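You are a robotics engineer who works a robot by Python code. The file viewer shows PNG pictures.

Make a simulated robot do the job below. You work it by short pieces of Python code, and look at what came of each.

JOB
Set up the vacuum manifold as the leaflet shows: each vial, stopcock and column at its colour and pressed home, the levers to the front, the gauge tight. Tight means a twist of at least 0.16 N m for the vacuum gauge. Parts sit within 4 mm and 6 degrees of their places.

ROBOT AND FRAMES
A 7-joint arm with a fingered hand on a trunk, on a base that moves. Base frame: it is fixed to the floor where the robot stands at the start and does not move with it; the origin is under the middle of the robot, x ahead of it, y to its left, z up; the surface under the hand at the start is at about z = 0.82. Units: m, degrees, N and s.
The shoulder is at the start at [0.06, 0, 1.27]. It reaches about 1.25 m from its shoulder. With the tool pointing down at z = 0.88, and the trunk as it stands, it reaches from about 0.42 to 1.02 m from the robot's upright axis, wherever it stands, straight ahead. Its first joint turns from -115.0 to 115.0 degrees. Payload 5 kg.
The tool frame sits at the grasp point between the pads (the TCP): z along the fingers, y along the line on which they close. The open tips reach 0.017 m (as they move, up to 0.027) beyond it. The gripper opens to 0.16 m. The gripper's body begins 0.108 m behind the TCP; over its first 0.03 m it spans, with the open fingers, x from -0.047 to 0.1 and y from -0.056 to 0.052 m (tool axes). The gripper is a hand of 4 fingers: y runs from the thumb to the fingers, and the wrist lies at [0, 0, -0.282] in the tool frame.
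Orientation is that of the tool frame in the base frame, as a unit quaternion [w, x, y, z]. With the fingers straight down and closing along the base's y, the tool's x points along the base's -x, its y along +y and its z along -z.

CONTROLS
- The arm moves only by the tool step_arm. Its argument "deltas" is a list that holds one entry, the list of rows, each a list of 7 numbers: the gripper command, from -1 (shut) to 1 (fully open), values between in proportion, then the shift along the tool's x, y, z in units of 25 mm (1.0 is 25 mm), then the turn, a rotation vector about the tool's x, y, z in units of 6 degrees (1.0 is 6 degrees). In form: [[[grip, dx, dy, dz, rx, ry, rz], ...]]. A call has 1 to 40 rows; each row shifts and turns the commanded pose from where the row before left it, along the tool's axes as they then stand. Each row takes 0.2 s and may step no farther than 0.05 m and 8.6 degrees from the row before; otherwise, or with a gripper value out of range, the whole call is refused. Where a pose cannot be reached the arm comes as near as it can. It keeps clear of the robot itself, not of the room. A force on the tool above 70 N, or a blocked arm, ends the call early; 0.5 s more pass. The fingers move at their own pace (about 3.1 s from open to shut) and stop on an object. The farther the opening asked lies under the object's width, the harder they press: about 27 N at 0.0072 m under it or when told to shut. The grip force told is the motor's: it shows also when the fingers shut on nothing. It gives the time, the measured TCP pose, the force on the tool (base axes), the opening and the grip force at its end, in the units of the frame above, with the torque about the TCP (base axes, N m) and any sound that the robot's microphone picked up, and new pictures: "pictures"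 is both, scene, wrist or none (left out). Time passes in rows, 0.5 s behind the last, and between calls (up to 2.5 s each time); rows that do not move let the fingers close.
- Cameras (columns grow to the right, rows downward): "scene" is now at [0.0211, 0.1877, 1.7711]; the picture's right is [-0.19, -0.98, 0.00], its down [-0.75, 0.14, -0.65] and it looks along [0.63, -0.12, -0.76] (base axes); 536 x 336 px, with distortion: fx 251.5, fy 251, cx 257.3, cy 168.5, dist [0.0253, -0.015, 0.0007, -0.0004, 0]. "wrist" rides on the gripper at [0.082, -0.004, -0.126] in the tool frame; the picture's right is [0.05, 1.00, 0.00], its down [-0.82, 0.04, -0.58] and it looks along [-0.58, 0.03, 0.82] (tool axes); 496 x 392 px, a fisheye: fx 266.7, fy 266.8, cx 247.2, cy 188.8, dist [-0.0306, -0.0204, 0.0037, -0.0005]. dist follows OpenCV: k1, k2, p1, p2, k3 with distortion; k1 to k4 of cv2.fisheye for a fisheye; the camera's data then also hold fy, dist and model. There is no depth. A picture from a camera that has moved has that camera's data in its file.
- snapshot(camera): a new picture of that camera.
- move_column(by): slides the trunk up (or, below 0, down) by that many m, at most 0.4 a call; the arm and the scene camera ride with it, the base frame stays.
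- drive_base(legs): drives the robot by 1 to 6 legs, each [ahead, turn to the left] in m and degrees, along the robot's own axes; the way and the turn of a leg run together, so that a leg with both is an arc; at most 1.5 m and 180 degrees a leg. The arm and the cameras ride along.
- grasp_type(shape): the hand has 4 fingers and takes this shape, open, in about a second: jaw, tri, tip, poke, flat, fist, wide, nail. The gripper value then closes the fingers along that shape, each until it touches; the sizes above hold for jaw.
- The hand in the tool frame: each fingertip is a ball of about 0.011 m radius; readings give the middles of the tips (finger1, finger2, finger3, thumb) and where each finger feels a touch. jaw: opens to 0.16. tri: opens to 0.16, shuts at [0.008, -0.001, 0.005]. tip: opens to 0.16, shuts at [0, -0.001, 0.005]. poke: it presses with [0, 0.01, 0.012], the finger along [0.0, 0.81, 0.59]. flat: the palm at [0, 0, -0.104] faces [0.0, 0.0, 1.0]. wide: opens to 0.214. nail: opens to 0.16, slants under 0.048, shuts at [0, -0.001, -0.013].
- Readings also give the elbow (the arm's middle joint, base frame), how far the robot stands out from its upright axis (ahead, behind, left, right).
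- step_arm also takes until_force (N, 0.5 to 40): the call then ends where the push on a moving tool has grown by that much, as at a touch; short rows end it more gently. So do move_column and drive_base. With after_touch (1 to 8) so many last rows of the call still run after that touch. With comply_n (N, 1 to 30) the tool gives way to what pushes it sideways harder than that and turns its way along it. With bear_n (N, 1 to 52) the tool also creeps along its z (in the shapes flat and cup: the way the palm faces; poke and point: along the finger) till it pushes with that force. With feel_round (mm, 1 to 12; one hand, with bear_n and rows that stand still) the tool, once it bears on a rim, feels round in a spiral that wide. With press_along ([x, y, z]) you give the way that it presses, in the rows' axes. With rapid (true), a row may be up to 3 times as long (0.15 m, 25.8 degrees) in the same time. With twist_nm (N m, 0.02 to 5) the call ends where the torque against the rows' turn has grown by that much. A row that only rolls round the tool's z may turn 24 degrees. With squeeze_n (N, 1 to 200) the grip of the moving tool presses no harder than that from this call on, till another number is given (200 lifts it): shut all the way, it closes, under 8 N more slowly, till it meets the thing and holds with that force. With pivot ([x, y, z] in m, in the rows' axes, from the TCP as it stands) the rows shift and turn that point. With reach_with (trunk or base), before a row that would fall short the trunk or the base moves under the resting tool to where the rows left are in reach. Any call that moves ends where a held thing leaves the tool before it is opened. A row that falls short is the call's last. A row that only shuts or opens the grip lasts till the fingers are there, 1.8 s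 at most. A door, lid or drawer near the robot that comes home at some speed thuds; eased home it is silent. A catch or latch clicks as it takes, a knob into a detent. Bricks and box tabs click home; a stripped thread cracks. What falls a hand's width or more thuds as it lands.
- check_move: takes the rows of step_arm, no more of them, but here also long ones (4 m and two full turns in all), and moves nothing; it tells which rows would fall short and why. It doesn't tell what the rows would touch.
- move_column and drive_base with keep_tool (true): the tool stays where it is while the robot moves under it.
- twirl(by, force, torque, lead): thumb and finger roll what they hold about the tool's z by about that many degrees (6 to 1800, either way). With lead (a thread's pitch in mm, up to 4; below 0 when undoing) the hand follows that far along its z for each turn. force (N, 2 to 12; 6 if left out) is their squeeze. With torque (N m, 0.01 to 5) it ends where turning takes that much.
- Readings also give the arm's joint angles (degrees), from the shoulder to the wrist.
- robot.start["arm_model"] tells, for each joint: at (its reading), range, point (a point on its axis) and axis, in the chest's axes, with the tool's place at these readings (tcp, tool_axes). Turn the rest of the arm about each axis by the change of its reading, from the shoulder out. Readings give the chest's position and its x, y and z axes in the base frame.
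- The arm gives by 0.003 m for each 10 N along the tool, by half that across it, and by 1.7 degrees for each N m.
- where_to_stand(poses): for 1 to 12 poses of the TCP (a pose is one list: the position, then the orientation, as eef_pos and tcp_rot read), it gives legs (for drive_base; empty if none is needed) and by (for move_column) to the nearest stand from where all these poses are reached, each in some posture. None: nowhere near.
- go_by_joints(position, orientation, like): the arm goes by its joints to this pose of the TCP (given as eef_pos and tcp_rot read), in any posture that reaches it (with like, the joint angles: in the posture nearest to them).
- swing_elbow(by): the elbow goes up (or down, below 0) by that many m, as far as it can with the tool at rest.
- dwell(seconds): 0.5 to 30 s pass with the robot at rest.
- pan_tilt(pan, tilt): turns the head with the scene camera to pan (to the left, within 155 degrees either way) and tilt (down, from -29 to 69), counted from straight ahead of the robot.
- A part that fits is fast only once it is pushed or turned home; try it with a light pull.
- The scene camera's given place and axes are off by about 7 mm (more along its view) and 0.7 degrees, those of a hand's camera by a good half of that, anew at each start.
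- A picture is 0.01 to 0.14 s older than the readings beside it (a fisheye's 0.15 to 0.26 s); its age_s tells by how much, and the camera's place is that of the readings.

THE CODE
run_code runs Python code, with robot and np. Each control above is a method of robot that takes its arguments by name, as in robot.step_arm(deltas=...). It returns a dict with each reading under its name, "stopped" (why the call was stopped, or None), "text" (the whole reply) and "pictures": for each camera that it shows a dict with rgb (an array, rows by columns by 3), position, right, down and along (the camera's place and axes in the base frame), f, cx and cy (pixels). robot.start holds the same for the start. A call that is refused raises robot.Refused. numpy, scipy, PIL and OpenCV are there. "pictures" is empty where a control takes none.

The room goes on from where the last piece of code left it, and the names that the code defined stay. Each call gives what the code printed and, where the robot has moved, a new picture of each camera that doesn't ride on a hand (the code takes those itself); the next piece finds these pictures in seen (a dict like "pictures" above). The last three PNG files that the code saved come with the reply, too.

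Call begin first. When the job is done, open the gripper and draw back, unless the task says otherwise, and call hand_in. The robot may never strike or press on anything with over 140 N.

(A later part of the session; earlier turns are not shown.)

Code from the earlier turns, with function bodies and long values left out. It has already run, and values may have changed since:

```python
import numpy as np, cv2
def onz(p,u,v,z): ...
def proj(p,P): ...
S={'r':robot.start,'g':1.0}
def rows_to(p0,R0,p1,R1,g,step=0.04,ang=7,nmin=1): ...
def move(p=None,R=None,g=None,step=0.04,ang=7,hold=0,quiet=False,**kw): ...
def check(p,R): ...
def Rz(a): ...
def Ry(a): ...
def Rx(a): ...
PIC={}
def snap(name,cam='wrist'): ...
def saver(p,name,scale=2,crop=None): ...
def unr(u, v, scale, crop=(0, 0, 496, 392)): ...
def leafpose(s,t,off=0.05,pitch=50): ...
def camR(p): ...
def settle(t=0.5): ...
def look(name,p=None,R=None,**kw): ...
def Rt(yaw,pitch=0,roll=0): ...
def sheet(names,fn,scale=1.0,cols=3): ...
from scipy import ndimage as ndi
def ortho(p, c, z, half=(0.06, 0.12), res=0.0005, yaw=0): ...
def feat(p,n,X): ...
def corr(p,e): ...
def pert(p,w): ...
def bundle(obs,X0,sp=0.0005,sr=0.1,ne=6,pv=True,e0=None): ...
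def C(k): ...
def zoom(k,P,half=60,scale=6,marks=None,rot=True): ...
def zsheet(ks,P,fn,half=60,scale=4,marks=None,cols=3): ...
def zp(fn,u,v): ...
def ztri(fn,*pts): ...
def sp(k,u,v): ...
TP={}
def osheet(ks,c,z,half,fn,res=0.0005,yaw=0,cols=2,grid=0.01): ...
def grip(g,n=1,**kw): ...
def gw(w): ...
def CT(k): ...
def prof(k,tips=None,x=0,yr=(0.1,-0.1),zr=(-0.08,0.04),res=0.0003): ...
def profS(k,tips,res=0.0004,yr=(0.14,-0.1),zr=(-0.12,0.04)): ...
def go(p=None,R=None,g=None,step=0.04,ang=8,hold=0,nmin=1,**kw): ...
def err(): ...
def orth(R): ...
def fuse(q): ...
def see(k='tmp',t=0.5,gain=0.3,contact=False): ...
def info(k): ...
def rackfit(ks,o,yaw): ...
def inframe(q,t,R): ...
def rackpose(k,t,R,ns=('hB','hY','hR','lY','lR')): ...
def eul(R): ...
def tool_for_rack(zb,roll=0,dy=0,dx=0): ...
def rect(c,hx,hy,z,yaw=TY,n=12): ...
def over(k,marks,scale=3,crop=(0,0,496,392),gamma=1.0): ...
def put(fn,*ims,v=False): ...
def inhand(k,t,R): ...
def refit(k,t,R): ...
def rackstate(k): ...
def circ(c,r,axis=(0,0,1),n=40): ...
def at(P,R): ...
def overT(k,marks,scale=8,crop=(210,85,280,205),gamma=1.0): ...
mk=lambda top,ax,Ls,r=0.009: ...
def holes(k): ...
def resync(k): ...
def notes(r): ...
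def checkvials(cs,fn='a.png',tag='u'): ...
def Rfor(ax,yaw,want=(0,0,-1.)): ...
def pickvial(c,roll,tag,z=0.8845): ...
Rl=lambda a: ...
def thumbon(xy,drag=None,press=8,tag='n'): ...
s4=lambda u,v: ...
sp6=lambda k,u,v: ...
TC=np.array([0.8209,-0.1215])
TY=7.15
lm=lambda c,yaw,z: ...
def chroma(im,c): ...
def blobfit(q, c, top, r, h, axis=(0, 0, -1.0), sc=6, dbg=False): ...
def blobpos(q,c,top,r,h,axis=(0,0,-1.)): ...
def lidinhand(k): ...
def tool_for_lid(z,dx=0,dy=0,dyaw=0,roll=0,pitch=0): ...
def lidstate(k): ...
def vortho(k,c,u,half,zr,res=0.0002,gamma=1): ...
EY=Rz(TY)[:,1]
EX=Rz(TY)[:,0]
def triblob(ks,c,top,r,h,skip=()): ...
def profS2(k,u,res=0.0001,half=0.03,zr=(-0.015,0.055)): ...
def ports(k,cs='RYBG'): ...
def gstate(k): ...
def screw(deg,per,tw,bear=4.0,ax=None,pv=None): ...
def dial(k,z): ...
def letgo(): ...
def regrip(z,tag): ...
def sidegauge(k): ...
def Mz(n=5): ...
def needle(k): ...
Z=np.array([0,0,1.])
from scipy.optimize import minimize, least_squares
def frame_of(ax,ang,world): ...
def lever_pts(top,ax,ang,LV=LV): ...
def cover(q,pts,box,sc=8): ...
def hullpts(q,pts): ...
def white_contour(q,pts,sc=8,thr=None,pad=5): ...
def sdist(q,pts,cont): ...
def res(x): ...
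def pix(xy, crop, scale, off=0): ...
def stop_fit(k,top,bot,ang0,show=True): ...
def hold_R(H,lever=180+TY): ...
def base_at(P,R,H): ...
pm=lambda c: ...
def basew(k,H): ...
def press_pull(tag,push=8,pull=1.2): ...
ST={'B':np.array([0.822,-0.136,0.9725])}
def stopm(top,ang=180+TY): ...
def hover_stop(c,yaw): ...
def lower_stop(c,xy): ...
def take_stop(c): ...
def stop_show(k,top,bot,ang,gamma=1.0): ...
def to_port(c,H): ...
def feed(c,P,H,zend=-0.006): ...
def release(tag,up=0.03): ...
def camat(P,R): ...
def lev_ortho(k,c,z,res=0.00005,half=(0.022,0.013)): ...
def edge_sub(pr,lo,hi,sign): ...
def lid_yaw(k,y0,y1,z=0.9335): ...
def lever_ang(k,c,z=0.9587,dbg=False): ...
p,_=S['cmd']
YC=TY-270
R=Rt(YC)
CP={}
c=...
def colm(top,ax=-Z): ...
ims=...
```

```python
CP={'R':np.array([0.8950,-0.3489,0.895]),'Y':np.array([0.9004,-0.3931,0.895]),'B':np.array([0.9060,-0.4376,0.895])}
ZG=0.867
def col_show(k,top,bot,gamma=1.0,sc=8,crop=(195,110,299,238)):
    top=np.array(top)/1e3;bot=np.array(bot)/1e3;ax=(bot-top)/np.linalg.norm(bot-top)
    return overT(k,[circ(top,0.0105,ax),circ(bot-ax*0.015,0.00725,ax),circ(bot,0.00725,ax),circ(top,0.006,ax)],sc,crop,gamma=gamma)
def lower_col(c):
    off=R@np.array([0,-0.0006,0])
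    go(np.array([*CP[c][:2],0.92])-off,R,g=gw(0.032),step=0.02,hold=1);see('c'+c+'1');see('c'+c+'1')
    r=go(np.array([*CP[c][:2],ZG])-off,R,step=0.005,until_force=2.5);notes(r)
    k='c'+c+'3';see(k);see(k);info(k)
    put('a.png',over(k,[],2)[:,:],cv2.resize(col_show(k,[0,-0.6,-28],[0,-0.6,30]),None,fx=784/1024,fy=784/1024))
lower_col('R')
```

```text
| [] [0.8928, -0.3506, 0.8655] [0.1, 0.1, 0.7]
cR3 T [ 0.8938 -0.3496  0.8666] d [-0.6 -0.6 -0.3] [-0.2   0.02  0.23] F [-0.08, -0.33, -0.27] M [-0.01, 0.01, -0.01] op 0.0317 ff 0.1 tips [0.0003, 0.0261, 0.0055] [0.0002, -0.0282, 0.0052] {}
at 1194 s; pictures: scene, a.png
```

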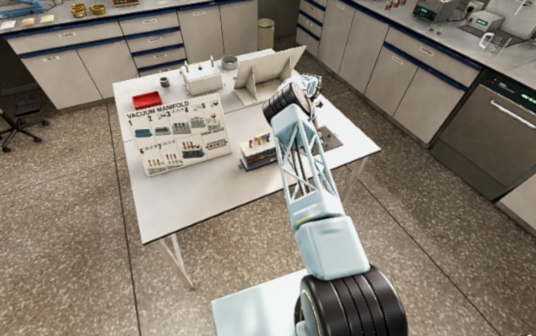

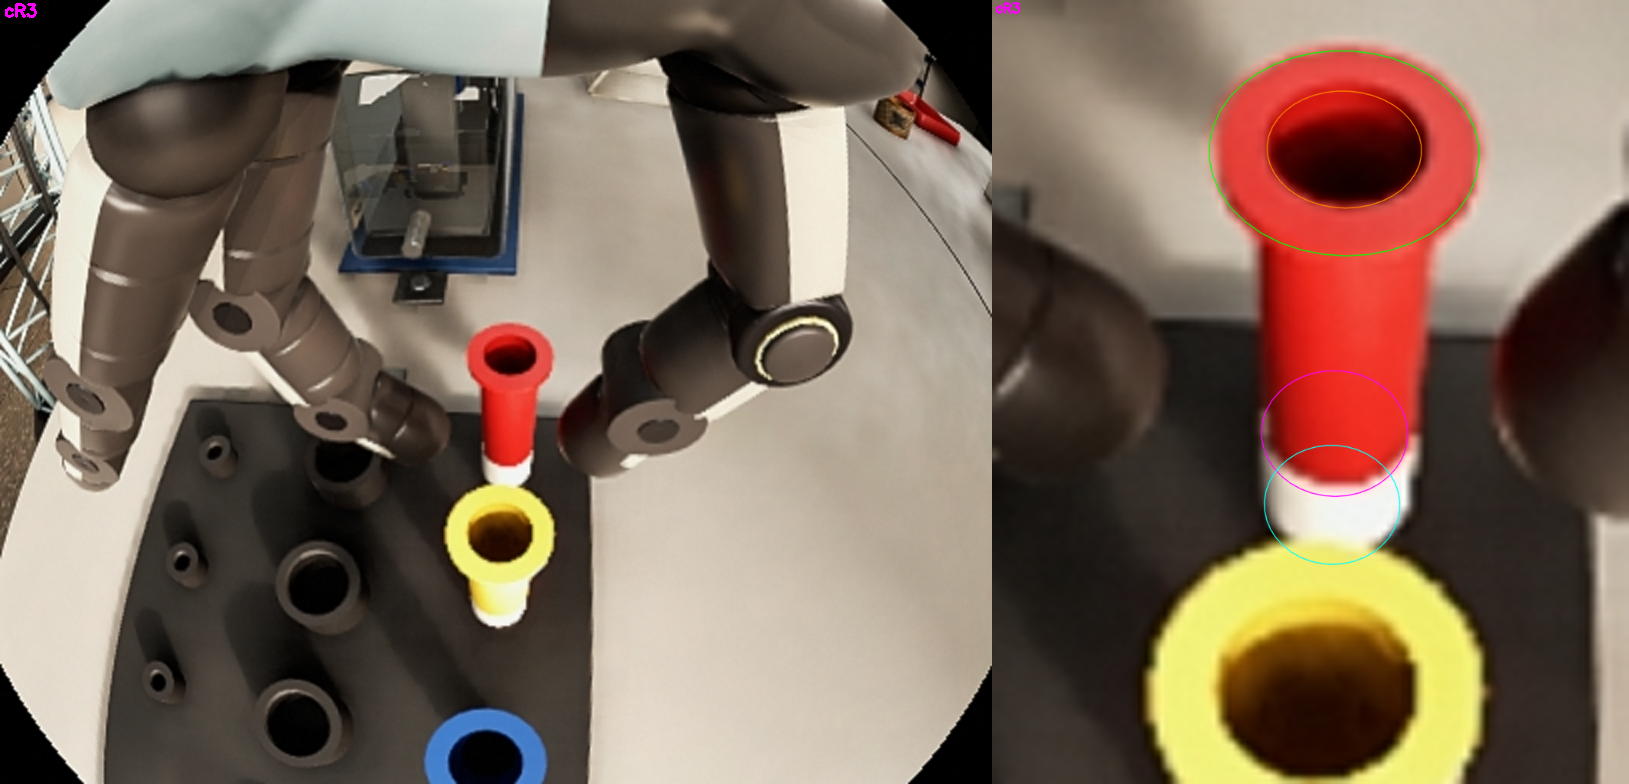

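```python
def take_col(c):
    r=grip(-1,1,squeeze_n=6)
    r=grip(-1,5,squeeze_n=6);notes(r)
    r=grip(-1,4,squeeze_n=20);notes(r)
    see('c'+c+'5',contact=True);info('c'+c+'5')
    p,_=S['cmd']
    r=go(p+[0,0,0.014],R,step=0.003,until_force=5);notes(r)
    if r['stopped']: return
    r=go(p+[0,0,0.07],R,step=0.01);notes(r)
    see('c'+c+'7');info('c'+c+'7')
take_col('R')
put('a.png',*[col_show(k,[-0.3,-0.7,-28.4],[-0.5,-1.0,29.6],crop=(205,90,285,238),sc=7) for k in ['cR3','cR5','cR7']])
```

```text
| ['touch: [-, [-0.0001, 0.0081, 0.0057], -, [0.0002, -0.0071, 0.0049]]'] [0.893, -0.3505, 0.8656] [0.12, 0.18, -0.05]
  | ['touch: [-, [-0.0006, 0.008, 0.0055], -, [0.0001, -0.0071, 0.0037]]'] [0.893, -0.3505, 0.8656] [0.21, 0.09, 0.16]
cR5 T [ 0.8936 -0.3498  0.8664] d [-0.4 -0.4 -0.3] [-0.14  0.03  0.16] F [-0.47, -0.14, 0.15] M [-0.04, -0.02, 0.0] op 0.0118 ff 20.3 tips [0.0005, 0.0145, 0.0056] [-0.0004, -0.0166, 0.0037] {'touch': [None, [0.0001, 0.0082, 0.0054], None, [0.0005, -0.0069, 0.0034]]}
  | ['touch: [-, [0.0, 0.0078, 0.0047], -, [-0.0003, -0.0073, 0.0032]]'] [0.8934, -0.3499, 0.8816] [-0.4, -0.3, 0.0]
  | ['touch: [-, [-0.0004, 0.0086, 0.0048], -, [-0.0002, -0.0073, 0.003]]'] [0.8952, -0.3494, 0.9363] [-0.7, 1.0, 1.5]
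cR7 T [ 0.8943 -0.3493  0.9362] d [ 0.5  0.1 -0.9] [-0.38  0.15 -0.06] F [0.28, 0.15, 0.02] M [-0.01, -0.02, -0.01] op 0.0118 ff 19.6 tips [0.0005, 0.0145, 0.0056] [-0.0004, -0.0166, 0.0037] {'touch': [None, [-0.0002, 0.0081, 0.0049], None, [0.0001, -0.0065, 0.004]]}
at 1202 s; pictures: scene, a.png
```

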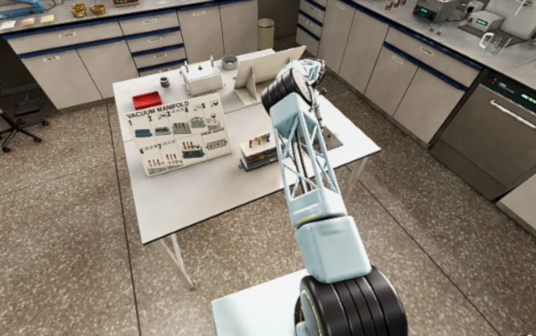

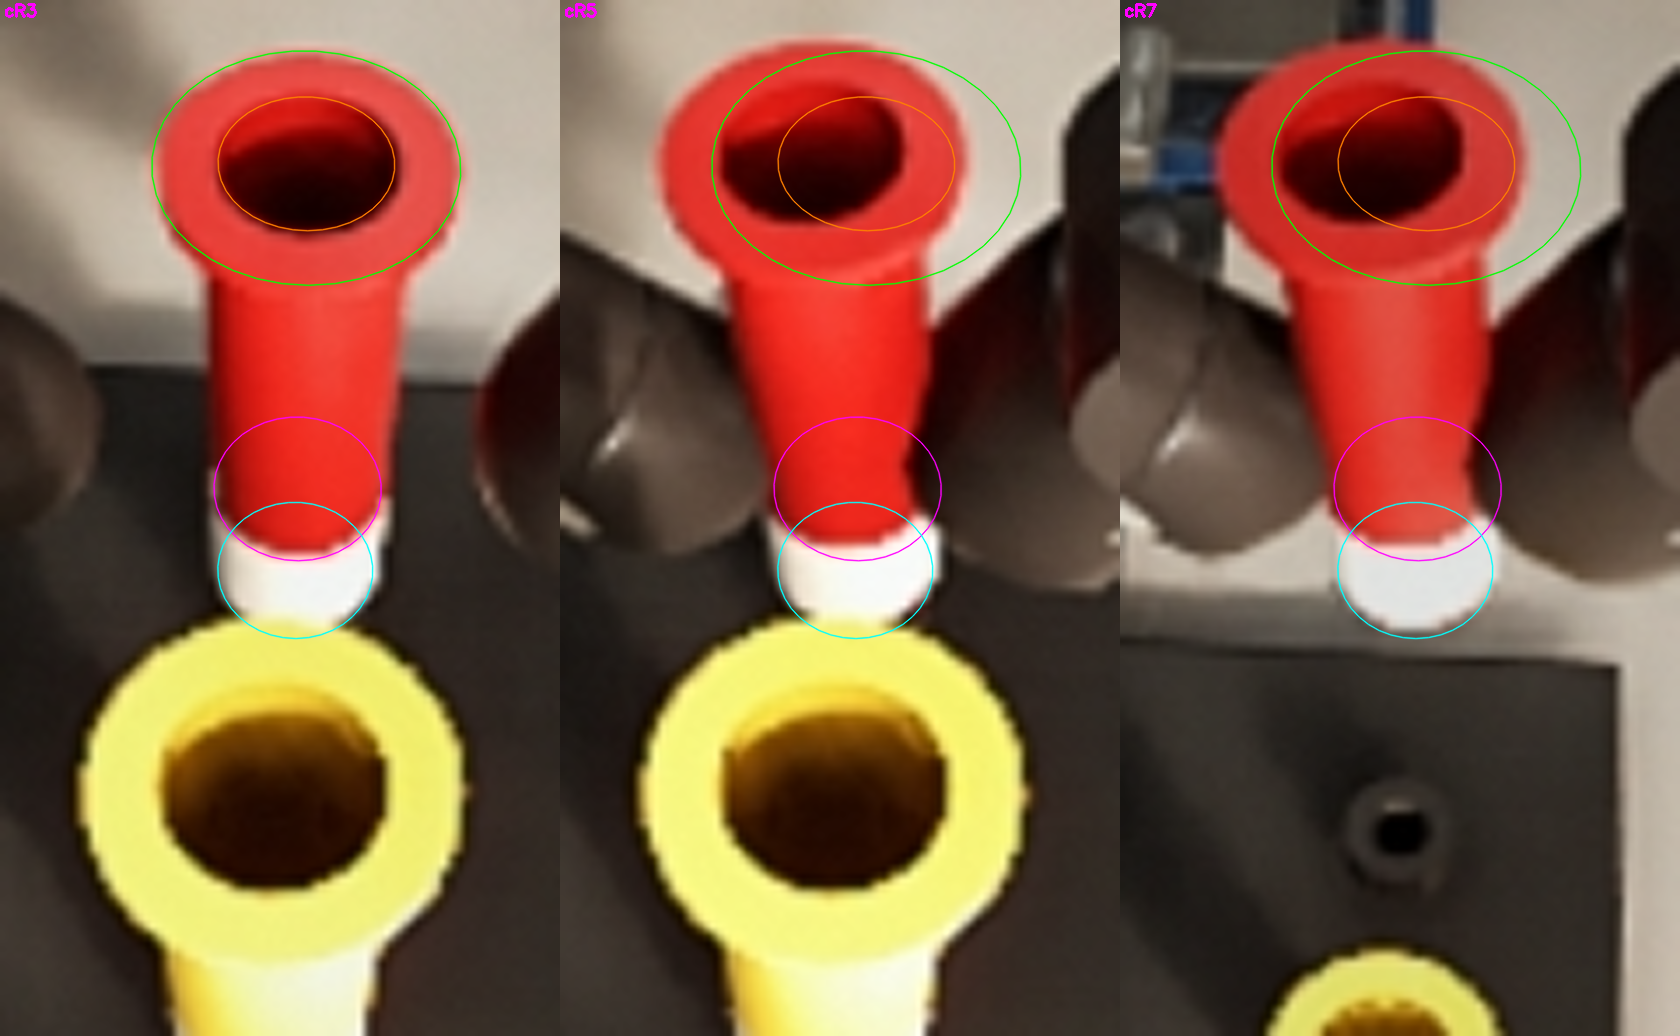

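```python
uv=pix((1400,826),(205,90,285,238),7,1120);Hh=onz(C('cR7'),*uv,0.834);t,Rm=PIC['cR5']['T'];print('holder',Hh,'in tool at grip',Rm.T@(Hh-t))
H=dict(top=np.array([-1.0,3.0,-28.4])/1e3,bot=np.array([-1.2,-1.3,29.6])/1e3)
put('b.png',col_show('cR7',H['top']*1e3,H['bot']*1e3,crop=(205,130,285,238),sc=7))
ST['B']=np.array([0.8219,-0.1352,0.9725]);ST['Y']=np.array([0.8163,-0.0906,0.9725]);ST['R']=np.array([0.8107,-0.0461,0.9725])
sm=lambda c:[circ(ST[c],0.007,Z),circ(ST[c]-Z*0.039,0.007,Z),circ(ST[c],0.0044,Z)]
def to_stop(c,H,zsafe=1.10):
    ax=H['bot']-H['top'];ax/=np.linalg.norm(ax);R=Rfor(ax,YC);print(eul(R))
    p,R0=S['cmd']
    go([p[0],p[1],zsafe],R0,step=0.03)
    go(base_at([*ST[c][:2],zsafe-0.03],R,H),R,step=0.03,hold=1)
    k='q'+c+'0';see(k)
    go(base_at([*ST[c][:2],1.01],R,H),R,step=0.015,hold=1)
    k='q'+c+'1';see(k);see(k);info(k);print(S['r']['joint angles'])
    put('a.png',over(k,[],2),over(k,sm(c),8,(185,75,309,173)))
    return R
R=to_stop('R',H)
```

```text
holder [ 0.8943 -0.3481  0.834 ] in tool at grip [-0.0017 -0.0009  0.0324]
[-82.8427  -0.197  175.76  ]
qR1 T [ 0.812  -0.0468  1.0405] d [0.3 0.3 0.8] [0.01 0.01 0.09] F [0.15, -0.02, -0.13] M [0.03, 0.03, -0.01] op 0.0117 ff 19.9 tips [0.0005, 0.0145, 0.0056] [0.0003, -0.0157, 0.003] {'touch': [None, [-0.0004, 0.008, 0.0043], None, [0.0, -0.0077, 0.003]]}
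[-25.9, 57.4, -49.5, 83.1, 43.4, 64.5, 141.0]
at 1209 s; pictures: scene, b.png, a.png
```

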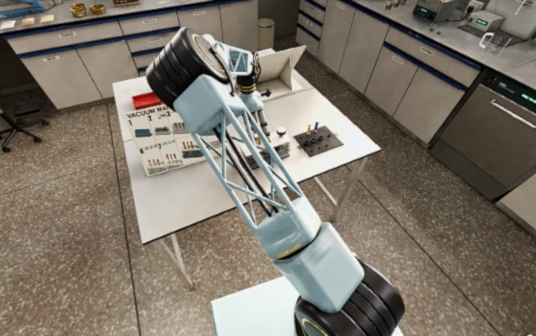

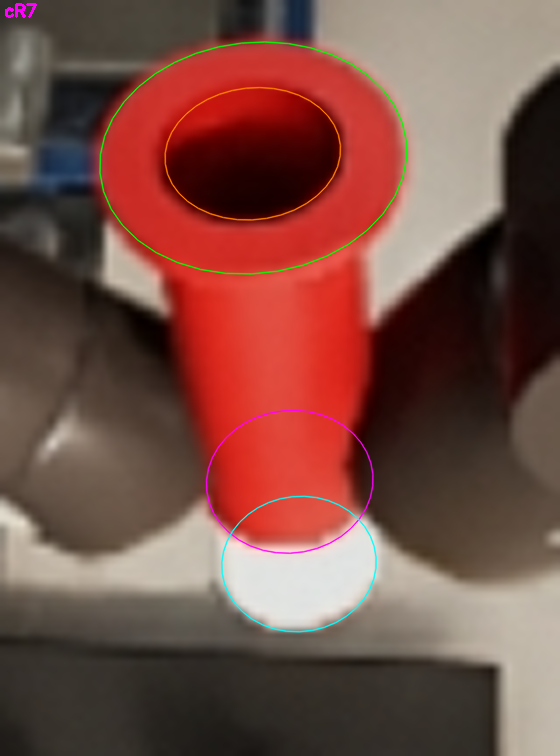

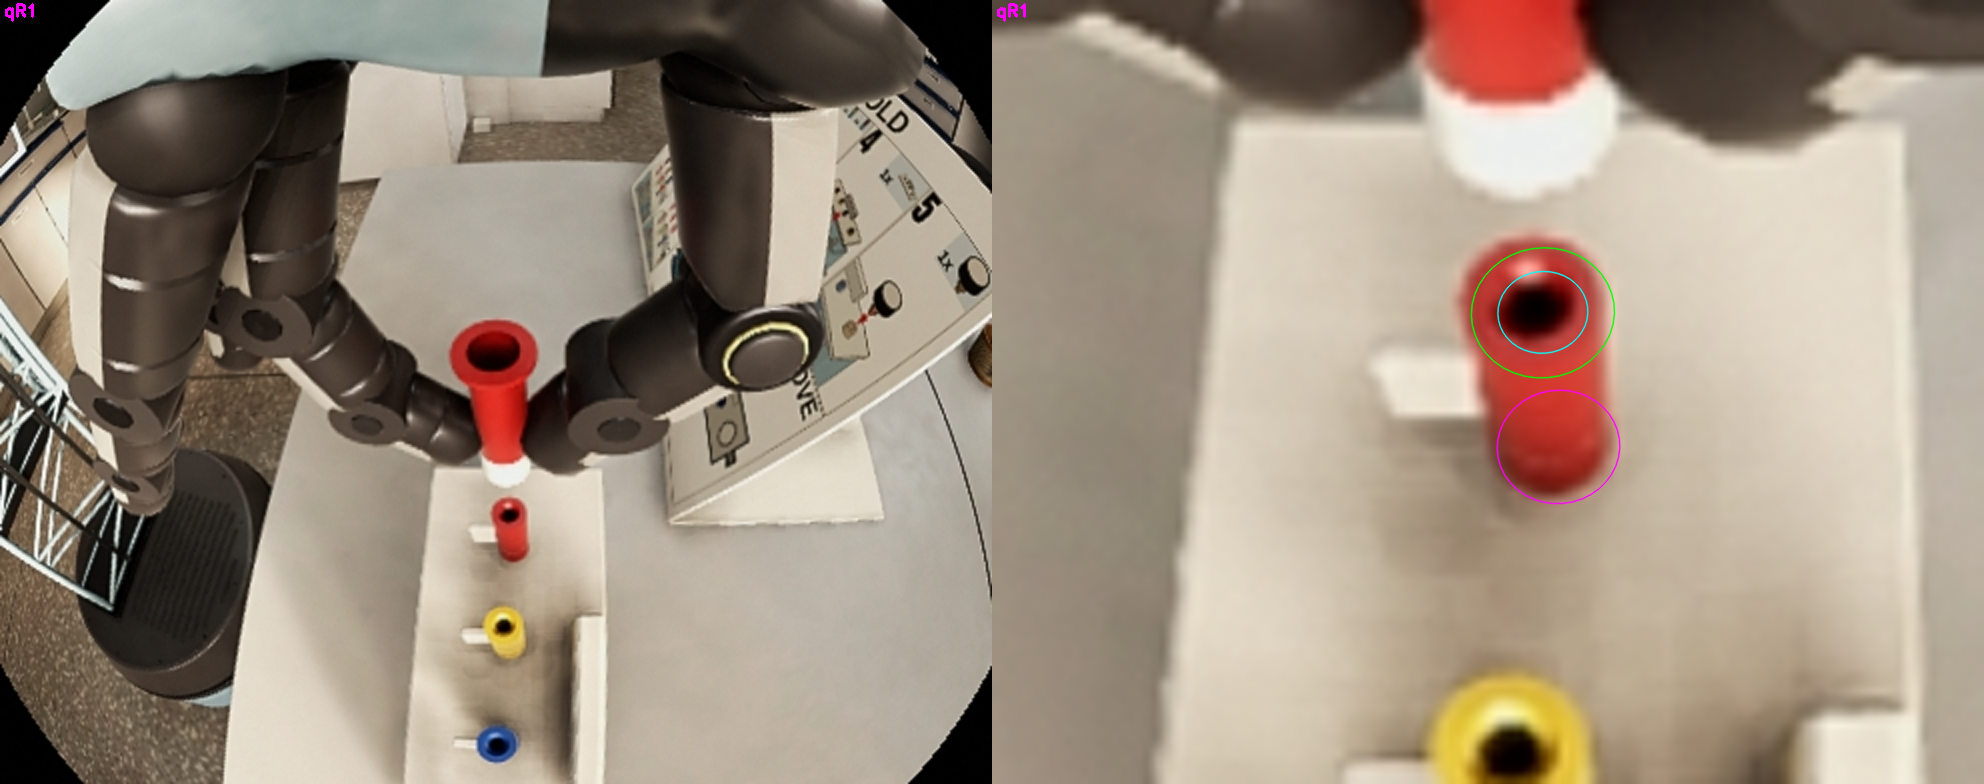

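```python
P=onz(C('qR1'),*pix((1534,304),(185,75,309,173),8,992),0.9725);print(P,ST['R'])
ST['R']=np.array(P)
go(base_at(ST['R']+[0,0,0.017],R,H),R,step=0.008,hold=1)
k='qR2';see(k);see(k);info(k);print('base',(basew(k,H)-ST['R'])*1000)
put('a.png',over(k,sm('R'),10,(195,90,299,178)))
```

```text
[ 0.8098 -0.0454  0.9725] [ 0.8107 -0.0461  0.9725]
qR2 T [ 0.8109 -0.0467  1.0191] d [ 0.2 -0.2  0. ] [-0.11  0.05  0.04] F [0.1, 0.12, 0.14] M [0.01, 0.04, 0.0] op 0.0117 ff 19.9 tips [0.0005, 0.0145, 0.0056] [0.0003, -0.0157, 0.003] {'touch': [None, [-0.0003, 0.0081, 0.0049], None, [-0.0001, -0.0073, 0.0042]]}
base [ 0.1295 -0.3612 17.0165]
at 1211 s; pictures: scene, a.png
```

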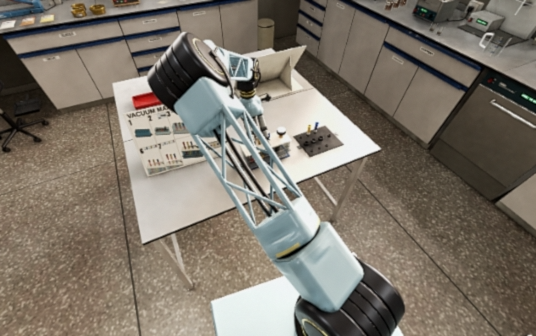

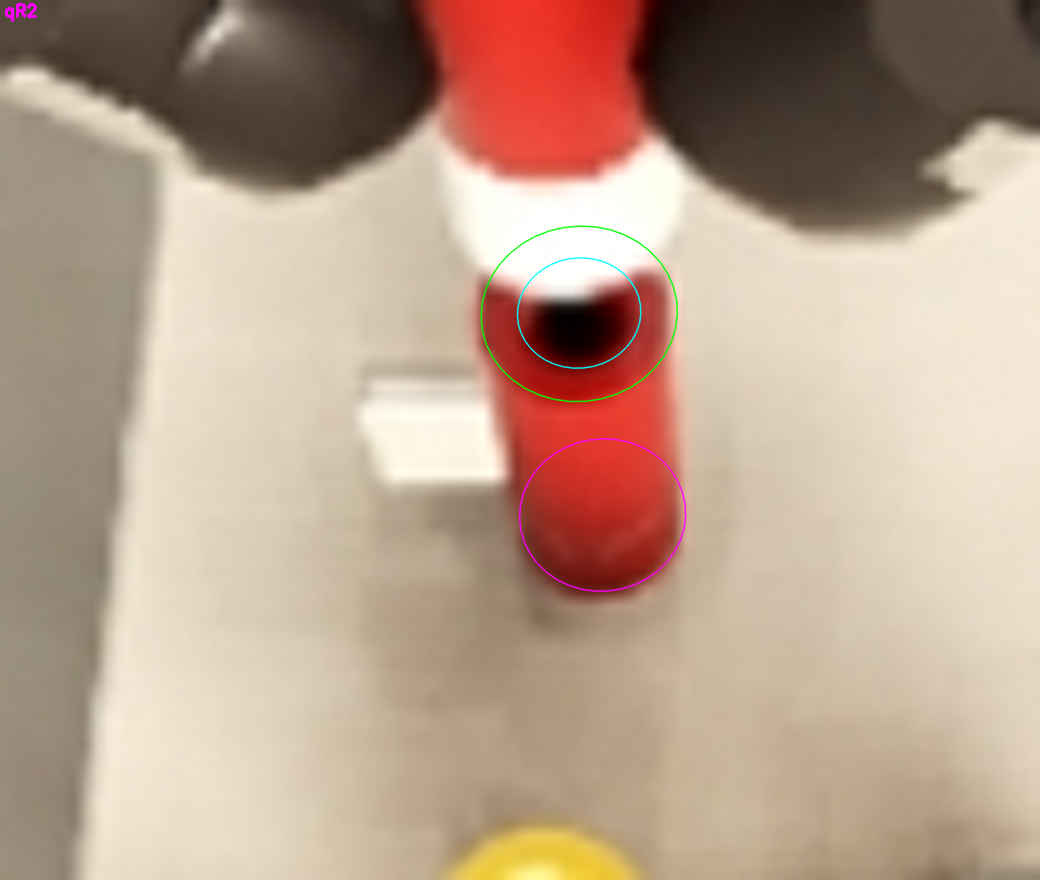

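```python
def feedc(c,P,H,zend=-0.003):
    r=go(base_at(P+[0,0,zend],R,H),R,step=0.0007,until_force=3);notes(r)
    k='q'+c+'3';see(k,contact=True);info(k);print('base',(basew(k,H)-P)*1000)
    put('a.png',over('q'+c+'2',sm(c),7,(195,90,299,238)),over(k,sm(c),7,(195,90,299,238)))
feedc('R',ST['R']+[-0.0003,0,0],H)
```

```text
STOPPED: stopped in row 25: the force on the tool changed by as much as was asked; the commanded pose now lies on the row's line, as far along as the tool got
  | ['touch: [-, [0.0002, 0.0082, 0.0056], -, [0.0003, -0.0074, 0.0047]]', 'heard: snap, pop', "stopped in row 25: the force on the tool changed by as much as was asked; the commanded pose now lies on the row's line, as far along as the tool got"] [0.8096, -0.0474, 1.0042] [-0.5, 0.0, 0.9]
qR3 T [ 0.81   -0.0466  1.0043] d [0.4 0.8 0.1] [-0.05  0.02 -0.07] F [0.46, -0.18, 0.95] M [0.0, 0.0, 0.03] op 0.0117 ff 20.2 tips [0.0005, 0.0145, 0.0056] [0.0003, -0.0157, 0.003] {'touch': [None, [-0.0001, 0.0081, 0.0051], None, [0.0007, -0.0073, 0.0047]]}
base [-0.4854 -0.2028  2.2271]
at 1217 s; pictures: scene, a.png
```

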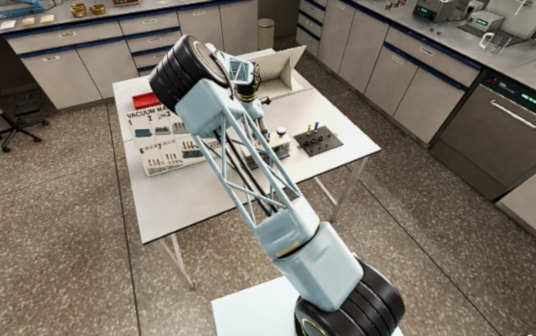

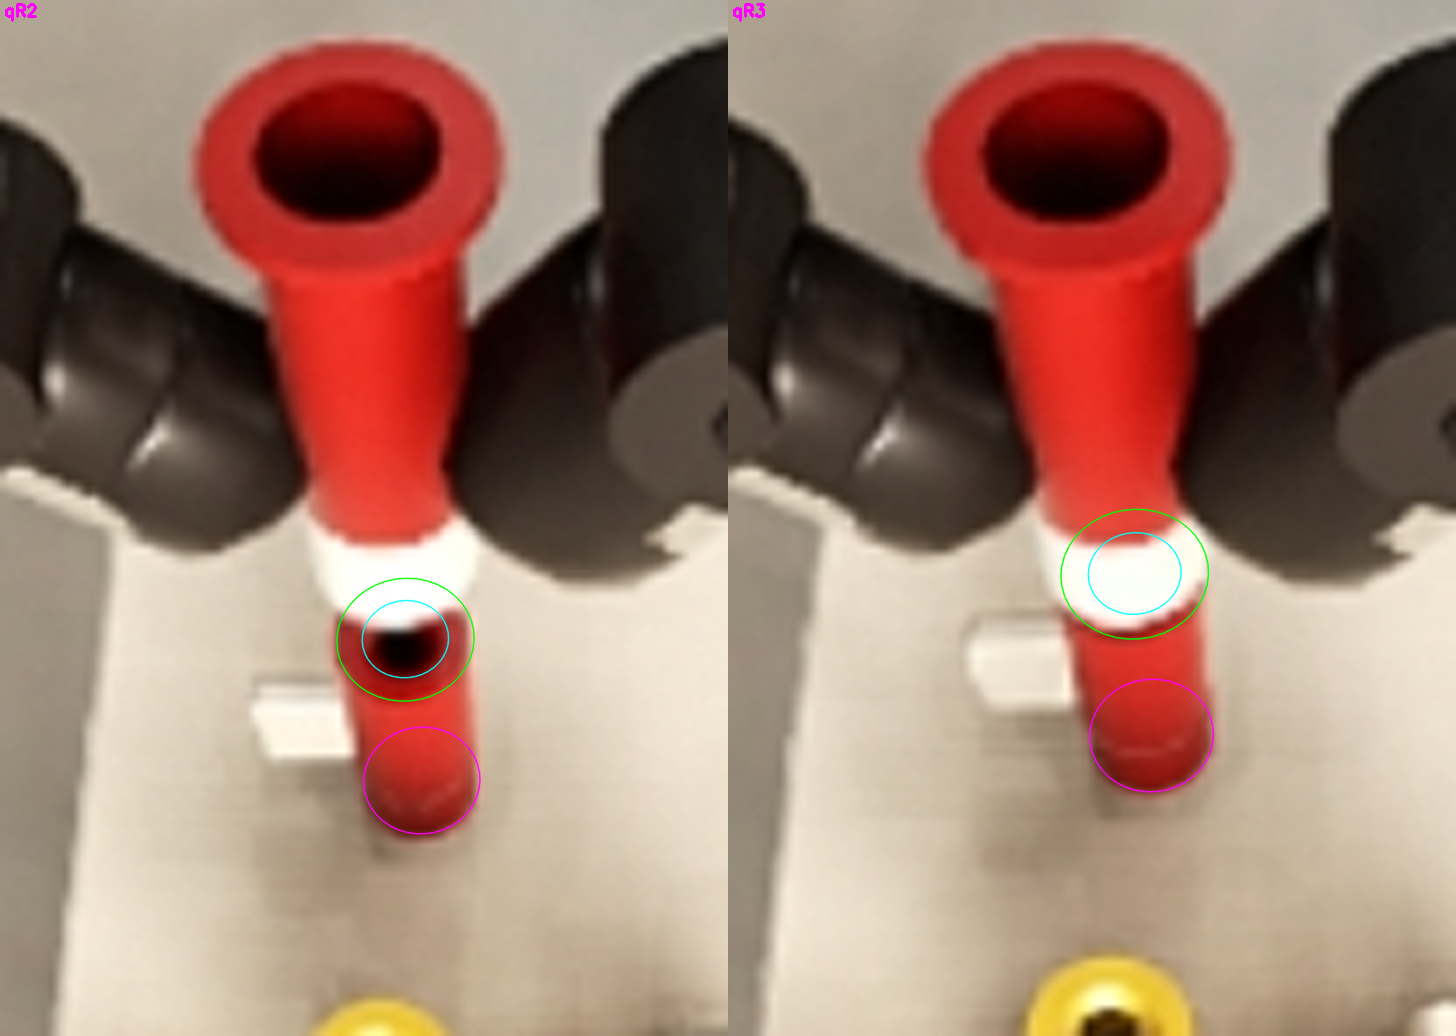

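```python
resync('qR3')
p0,R0=S['cmd']
for i in range(1,11):
    r=go(p0-[0,0,0.0005*i],R0,hold=3);f=r.get('mean force',r['force']);print(0.5*i,r['eef_pos'],f,r['wrist_torque'],[l for l in r['text'].split('\n') if 'heard' in l])
    if f[2]>7.5: break
see('qR4',contact=True);info('qR4');print('base',(basew('qR4',H)-ST['R'])*1000)
put('a.png',over('qR3',[],7,(195,90,299,238)),over('qR4',[],7,(195,90,299,238)))
```

```text
0.5 [0.8096, -0.0468, 1.0044] [0.28, 0.23, 0.48] [0.0, -0.02, -0.02] []
1.0 [0.8097, -0.0467, 1.0043] [-0.2, 0.5, 2.46] [0.01, 0.0, 0.01] []
1.5 [0.8099, -0.0466, 1.004] [0.05, -0.01, 4.17] [0.04, -0.01, 0.0] []
2.0 [0.8099, -0.0466, 1.004] [0.18, 0.32, 4.44] [0.0, 0.03, 0.02] []
2.5 [0.81, -0.0466, 1.0028] [0.48, -0.02, 5.0] [0.0, 0.0, 0.01] []
3.0 [0.8103, -0.0466, 1.0026] [0.35, 0.47, 6.24] [0.0, 0.0, -0.01] []
3.5 [0.8103, -0.0466, 1.0026] [0.35, -0.24, 6.53] [-0.05, -0.05, -0.04] []
4.0 [0.8103, -0.0466, 1.0026] [0.05, -0.05, 6.71] [0.02, -0.02, 0.0] []
4.5 [0.8099, -0.0465, 1.0024] [0.5, -0.09, 8.71] [-0.04, -0.02, -0.01] []
qR4 T [ 0.8103 -0.0462  1.003 ] d [0.3 0.4 3.1] [-0.09 -0.06  0.  ] F [0.63, 0.14, 8.92] M [0.02, -0.01, 0.01] op 0.0118 ff 20.3 tips [0.0002, 0.0148, 0.0041] [0.0003, -0.0157, 0.003] {'touch': [None, [0.0003, 0.0074, 0.0039], None, [0.0, -0.0066, 0.0037]]}
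base [-0.439   0.1549  0.8518]
at 1225 s; pictures: scene, a.png
```

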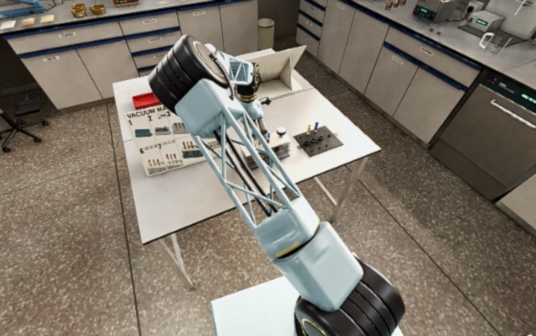

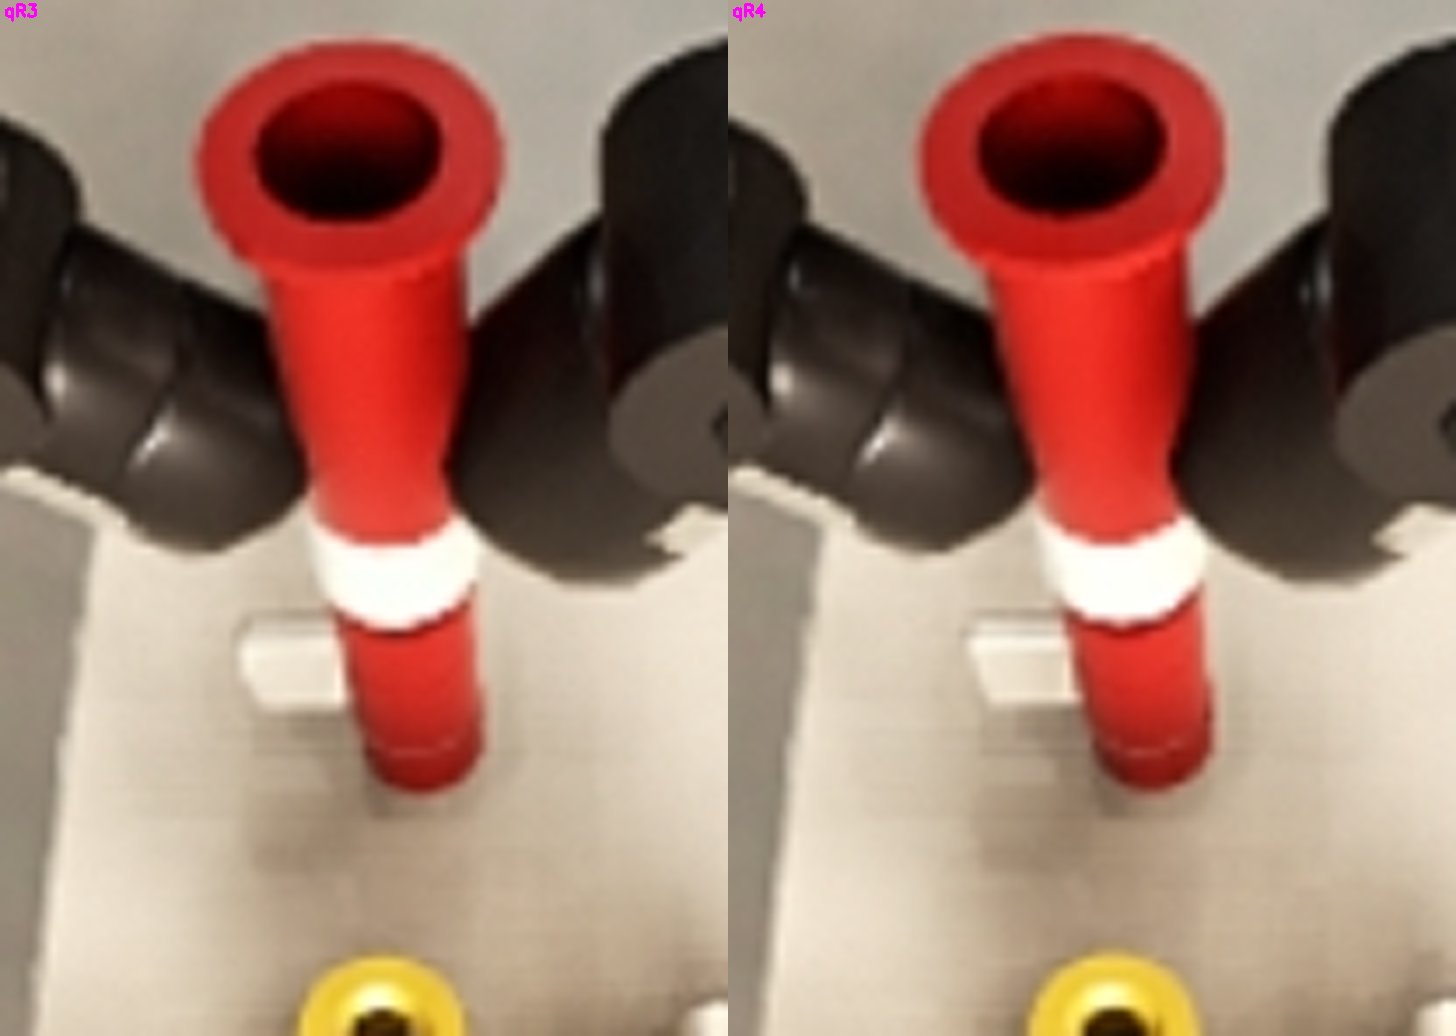

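```python
def pulltest(p0,R0,tag,n=8,lim=0.9):
    r=go(p0,R0,step=0.001,hold=3);print('  0',r['eef_pos'],r.get('mean force'))
    for i in range(1,n+1):
        r=go(p0+[0,0,0.0005*i],R0,hold=5);f=r.get('mean force',r['force']);print('  up',0.5*i,r['eef_pos'],f,[l for l in r['text'].split('\n') if 'heard' in l])
        if f[2]<-lim: break
    see(tag,t=1.0,contact=True);info(tag)
pulltest(p0,R0,'qR5')
put('a.png',over('qR4',[],7,(195,90,299,238)),over('qR5',[],7,(195,90,299,238)))
```

```text
0 [0.8096, -0.0469, 1.0031] [0.26, -0.15, 0.8]
  up 0.5 [0.8095, -0.0461, 1.0046] [0.59, 0.08, -0.17] []
  up 1.0 [0.8095, -0.0461, 1.0046] [0.39, 0.03, -0.2] []
  up 1.5 [0.81, -0.0465, 1.0051] [-0.13, 0.08, -0.12] []
  up 2.0 [0.8102, -0.0465, 1.0051] [0.44, 0.37, -0.21] []
  up 2.5 [0.8091, -0.0467, 1.0067] [0.43, -0.32, 0.05] []
  up 3.0 [0.8091, -0.0467, 1.0067] [0.52, 0.07, 0.29] []
  up 3.5 [0.8097, -0.0463, 1.0071] [0.56, 0.15, -0.19] []
  up 4.0 [0.8097, -0.0463, 1.007] [0.57, 0.2, 0.11] []
qR5 T [ 0.8097 -0.0463  1.0067] d [-0.3  0.3 -1.7] [-0.09  0.01 -0.12] F [0.36, 0.11, -0.03] M [0.02, -0.02, 0.01] op 0.0112 ff 19.6 tips [0.0002, 0.0149, 0.0057] [-0.0004, -0.0171, 0.0044] {'touch': [None, [0.0, 0.0072, 0.0058], None, [-0.0007, -0.0071, 0.0039]]}
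at 1238 s; pictures: scene, a.png
```

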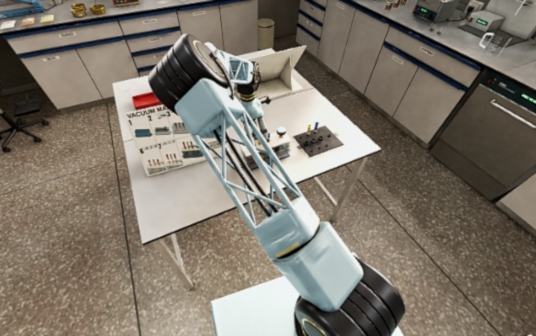

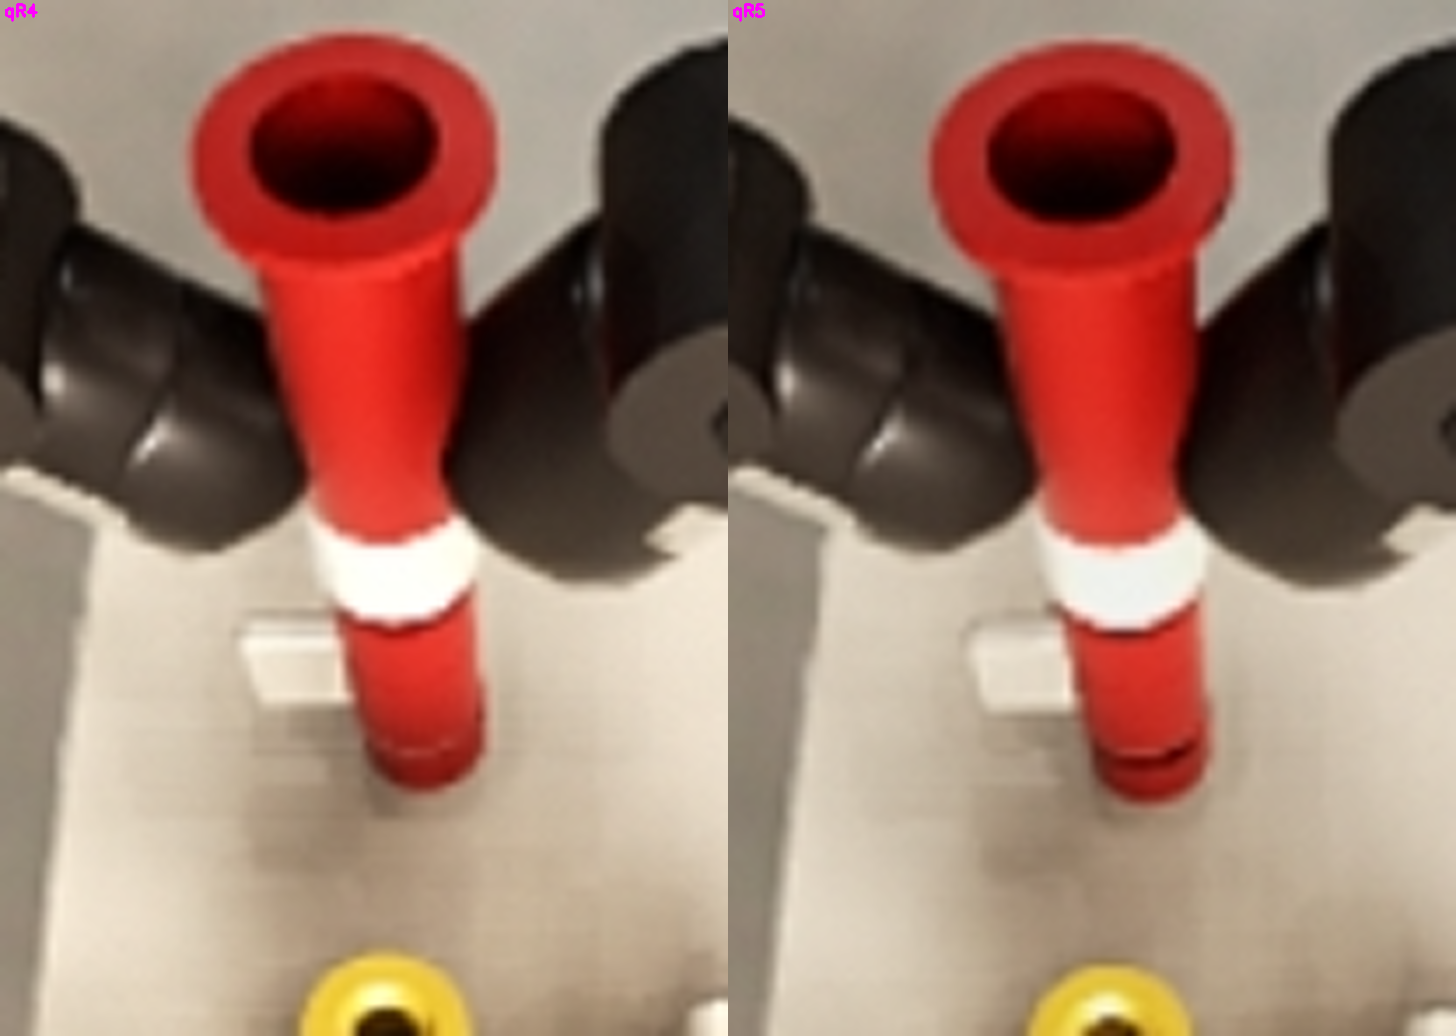

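```python
p,R0=S['cmd']
b=p+R0@H['bot'];R=Rz(-2.5)@R0
r=go(b-R@H['bot'],R,ang=0.8,hold=2);notes(r)
see('qR6',contact=True);info('qR6')
p,_=S['cmd']
r=go(p-[0,0,0.008],R,step=0.0005,until_force=3);notes(r)
see('qR7',contact=True);info('qR7');print('base',(basew('qR7',H)-ST['R'])*1000)
put('a.png',over('qR6',[],7,(195,90,299,238)),over('qR7',[],7,(195,90,299,238)))
```

```text
| ['touch: [-, [0.0001, 0.0082, 0.005], -, [0.0004, -0.0077, 0.0037]]'] [0.8093, -0.0464, 1.0074] [0.39, 0.08, -0.39]
qR6 T [ 0.809  -0.0462  1.0076] d [-1.   0.4 -0.7] [ 0.01 -0.12 -0.31] F [0.42, -0.22, -0.25] M [0.04, -0.03, -0.03] op 0.0112 ff 20.1 tips [0.0002, 0.0149, 0.0057] [0.0, -0.0158, 0.0028] {'touch': [None, [-0.0005, 0.0077, 0.0049], None, [0.0002, -0.0063, 0.0042]]}
STOPPED: stopped in row 11: the force on the tool changed by as much as was asked; the commanded pose now lies on the row's line, as far along as the tool got
  | ['touch: [-, [-0.0003, 0.0079, 0.0052], -, [0.0003, -0.0073, 0.0042]]', "stopped in row 11: the force on the tool changed by as much as was asked; the commanded pose now lies on the row's line, as far along as the tool got"] [0.8081, -0.0476, 1.0045] [0.6, 0.3, 1.3]
qR7 T [ 0.808  -0.0474  1.0048] d [-0.1  0.2  0.3] [ 0.09  0.02 -0.09] F [0.47, 0.13, 0.82] M [0.01, -0.03, -0.02] op 0.0113 ff 20.0 tips [0.0002, 0.0149, 0.0057] [0.0, -0.0158, 0.0028] {'touch': [None, [-0.0002, 0.0076, 0.0049], None, [-0.0005, -0.0074, 0.0035]]}
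base [-2.6988 -0.9998  2.725 ]
at 1243 s; pictures: scene, a.png
```

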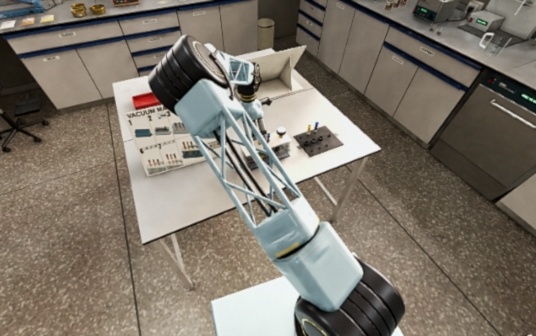

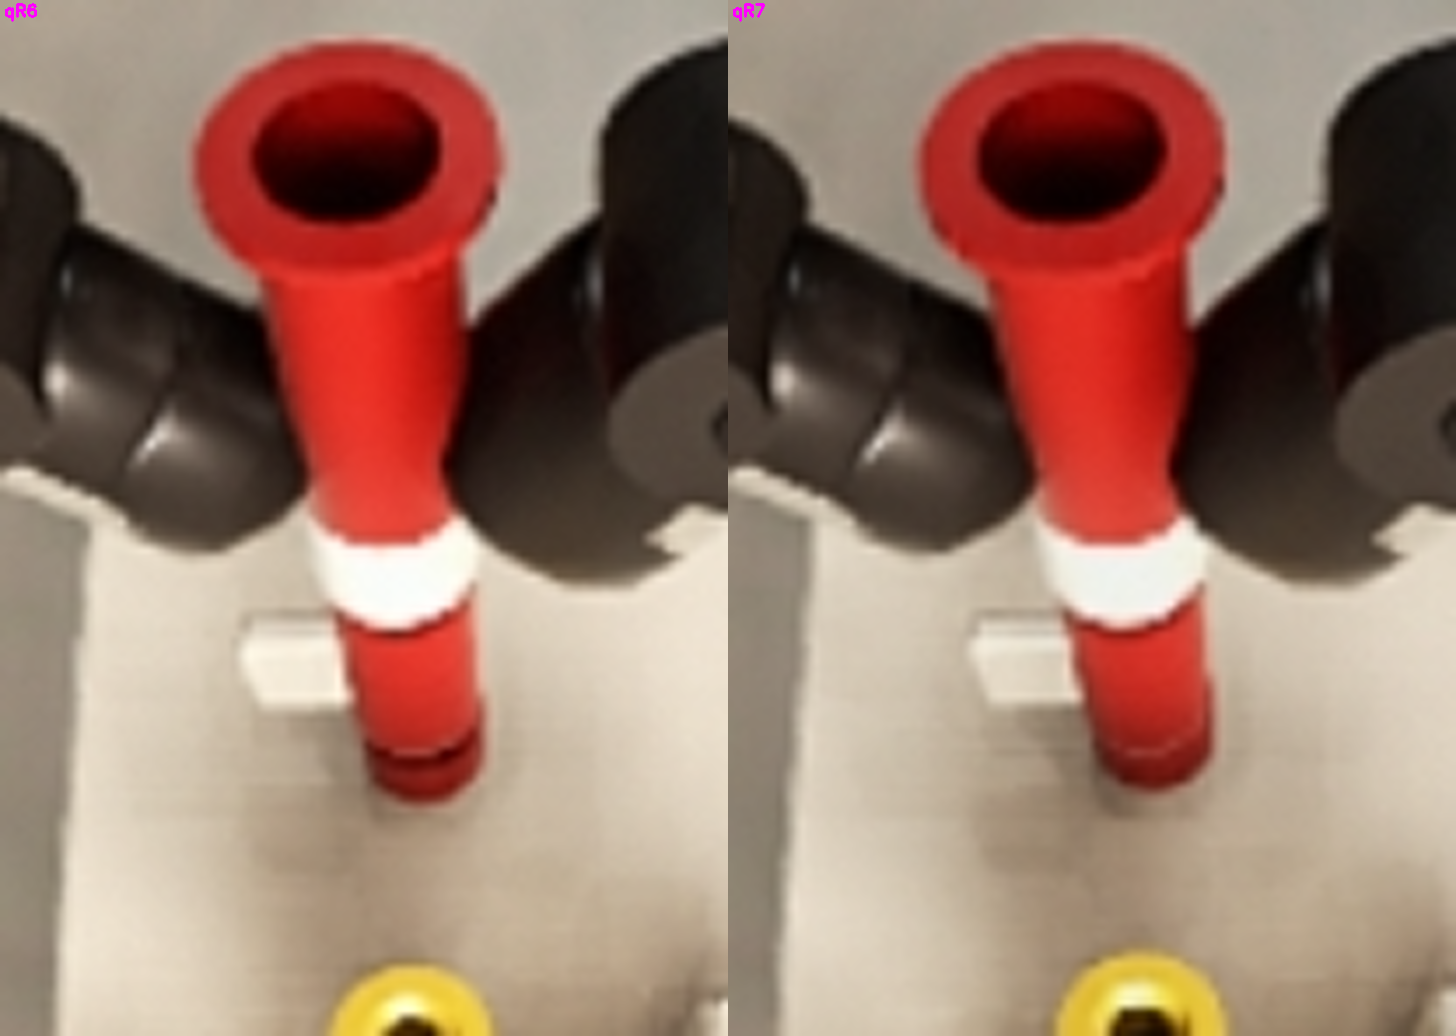

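```python
p,_=S['cmd']
r=go([0.8098,-0.0465,1.008],R,step=0.001,until_force=2.5);notes(r)
see('qR8',contact=True);info('qR8')
r=go([0.8098,-0.0465,1.018],R,step=0.001,until_force=2.5);notes(r)
see('qR9');see('qR9');info('qR9')
def stack_show(k,top,bot,crop=(205,90,285,238),sc=7,extra=[]):
    top=np.array(top)/1e3;bot=np.array(bot)/1e3;ax=(bot-top)/np.linalg.norm(bot-top)
    return overT(k,[circ(top,0.0105,ax),circ(bot,0.00725,ax),circ(bot+ax*0.0325,0.007,ax)]+extra,sc,crop)
put('a.png',stack_show('qR8',H['top']*1e3,H['bot']*1e3),stack_show('qR9',H['top']*1e3,H['bot']*1e3),over('qR9',sm('R')[1:2],7,(205,90,285,238)))
```

```text
| ['touch: [-, [0.0002, 0.0079, 0.0051], -, [-0.0001, -0.0069, 0.0036]]'] [0.8118, -0.046, 1.0076] [-0.3, 0.4, 0.4]
qR8 T [ 0.8114 -0.0463  1.0074] d [ 1.6  0.2 -0.6] [0.14 0.07 0.06] F [-0.22, -0.15, -0.16] M [0.01, 0.03, 0.02] op 0.0113 ff 20.1 tips [0.0002, 0.0149, 0.0057] [0.0, -0.0158, 0.0028] {'touch': [None, [0.0, 0.0084, 0.0045], None, [0.0002, -0.006, 0.0043]]}
  | ['touch: [-, [0.0001, 0.0088, 0.0044], -, [0.0001, -0.0069, 0.0041]]'] [0.8108, -0.0458, 1.0187] [0.0, -0.3, 0.0]
qR9 T [ 0.8106 -0.0464  1.0179] d [ 0.7  0.1 -0.1] [ 0.18 -0.    0.07] F [0.04, -0.27, 0.16] M [-0.01, -0.01, -0.01] op 0.0113 ff 19.9 tips [0.0002, 0.0149, 0.0057] [0.0, -0.0158, 0.0028] {'touch': [None, [-0.0005, 0.0079, 0.0048], None, [0.0002, -0.0066, 0.0036]]}
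at 1249 s; pictures: scene, a.png
```

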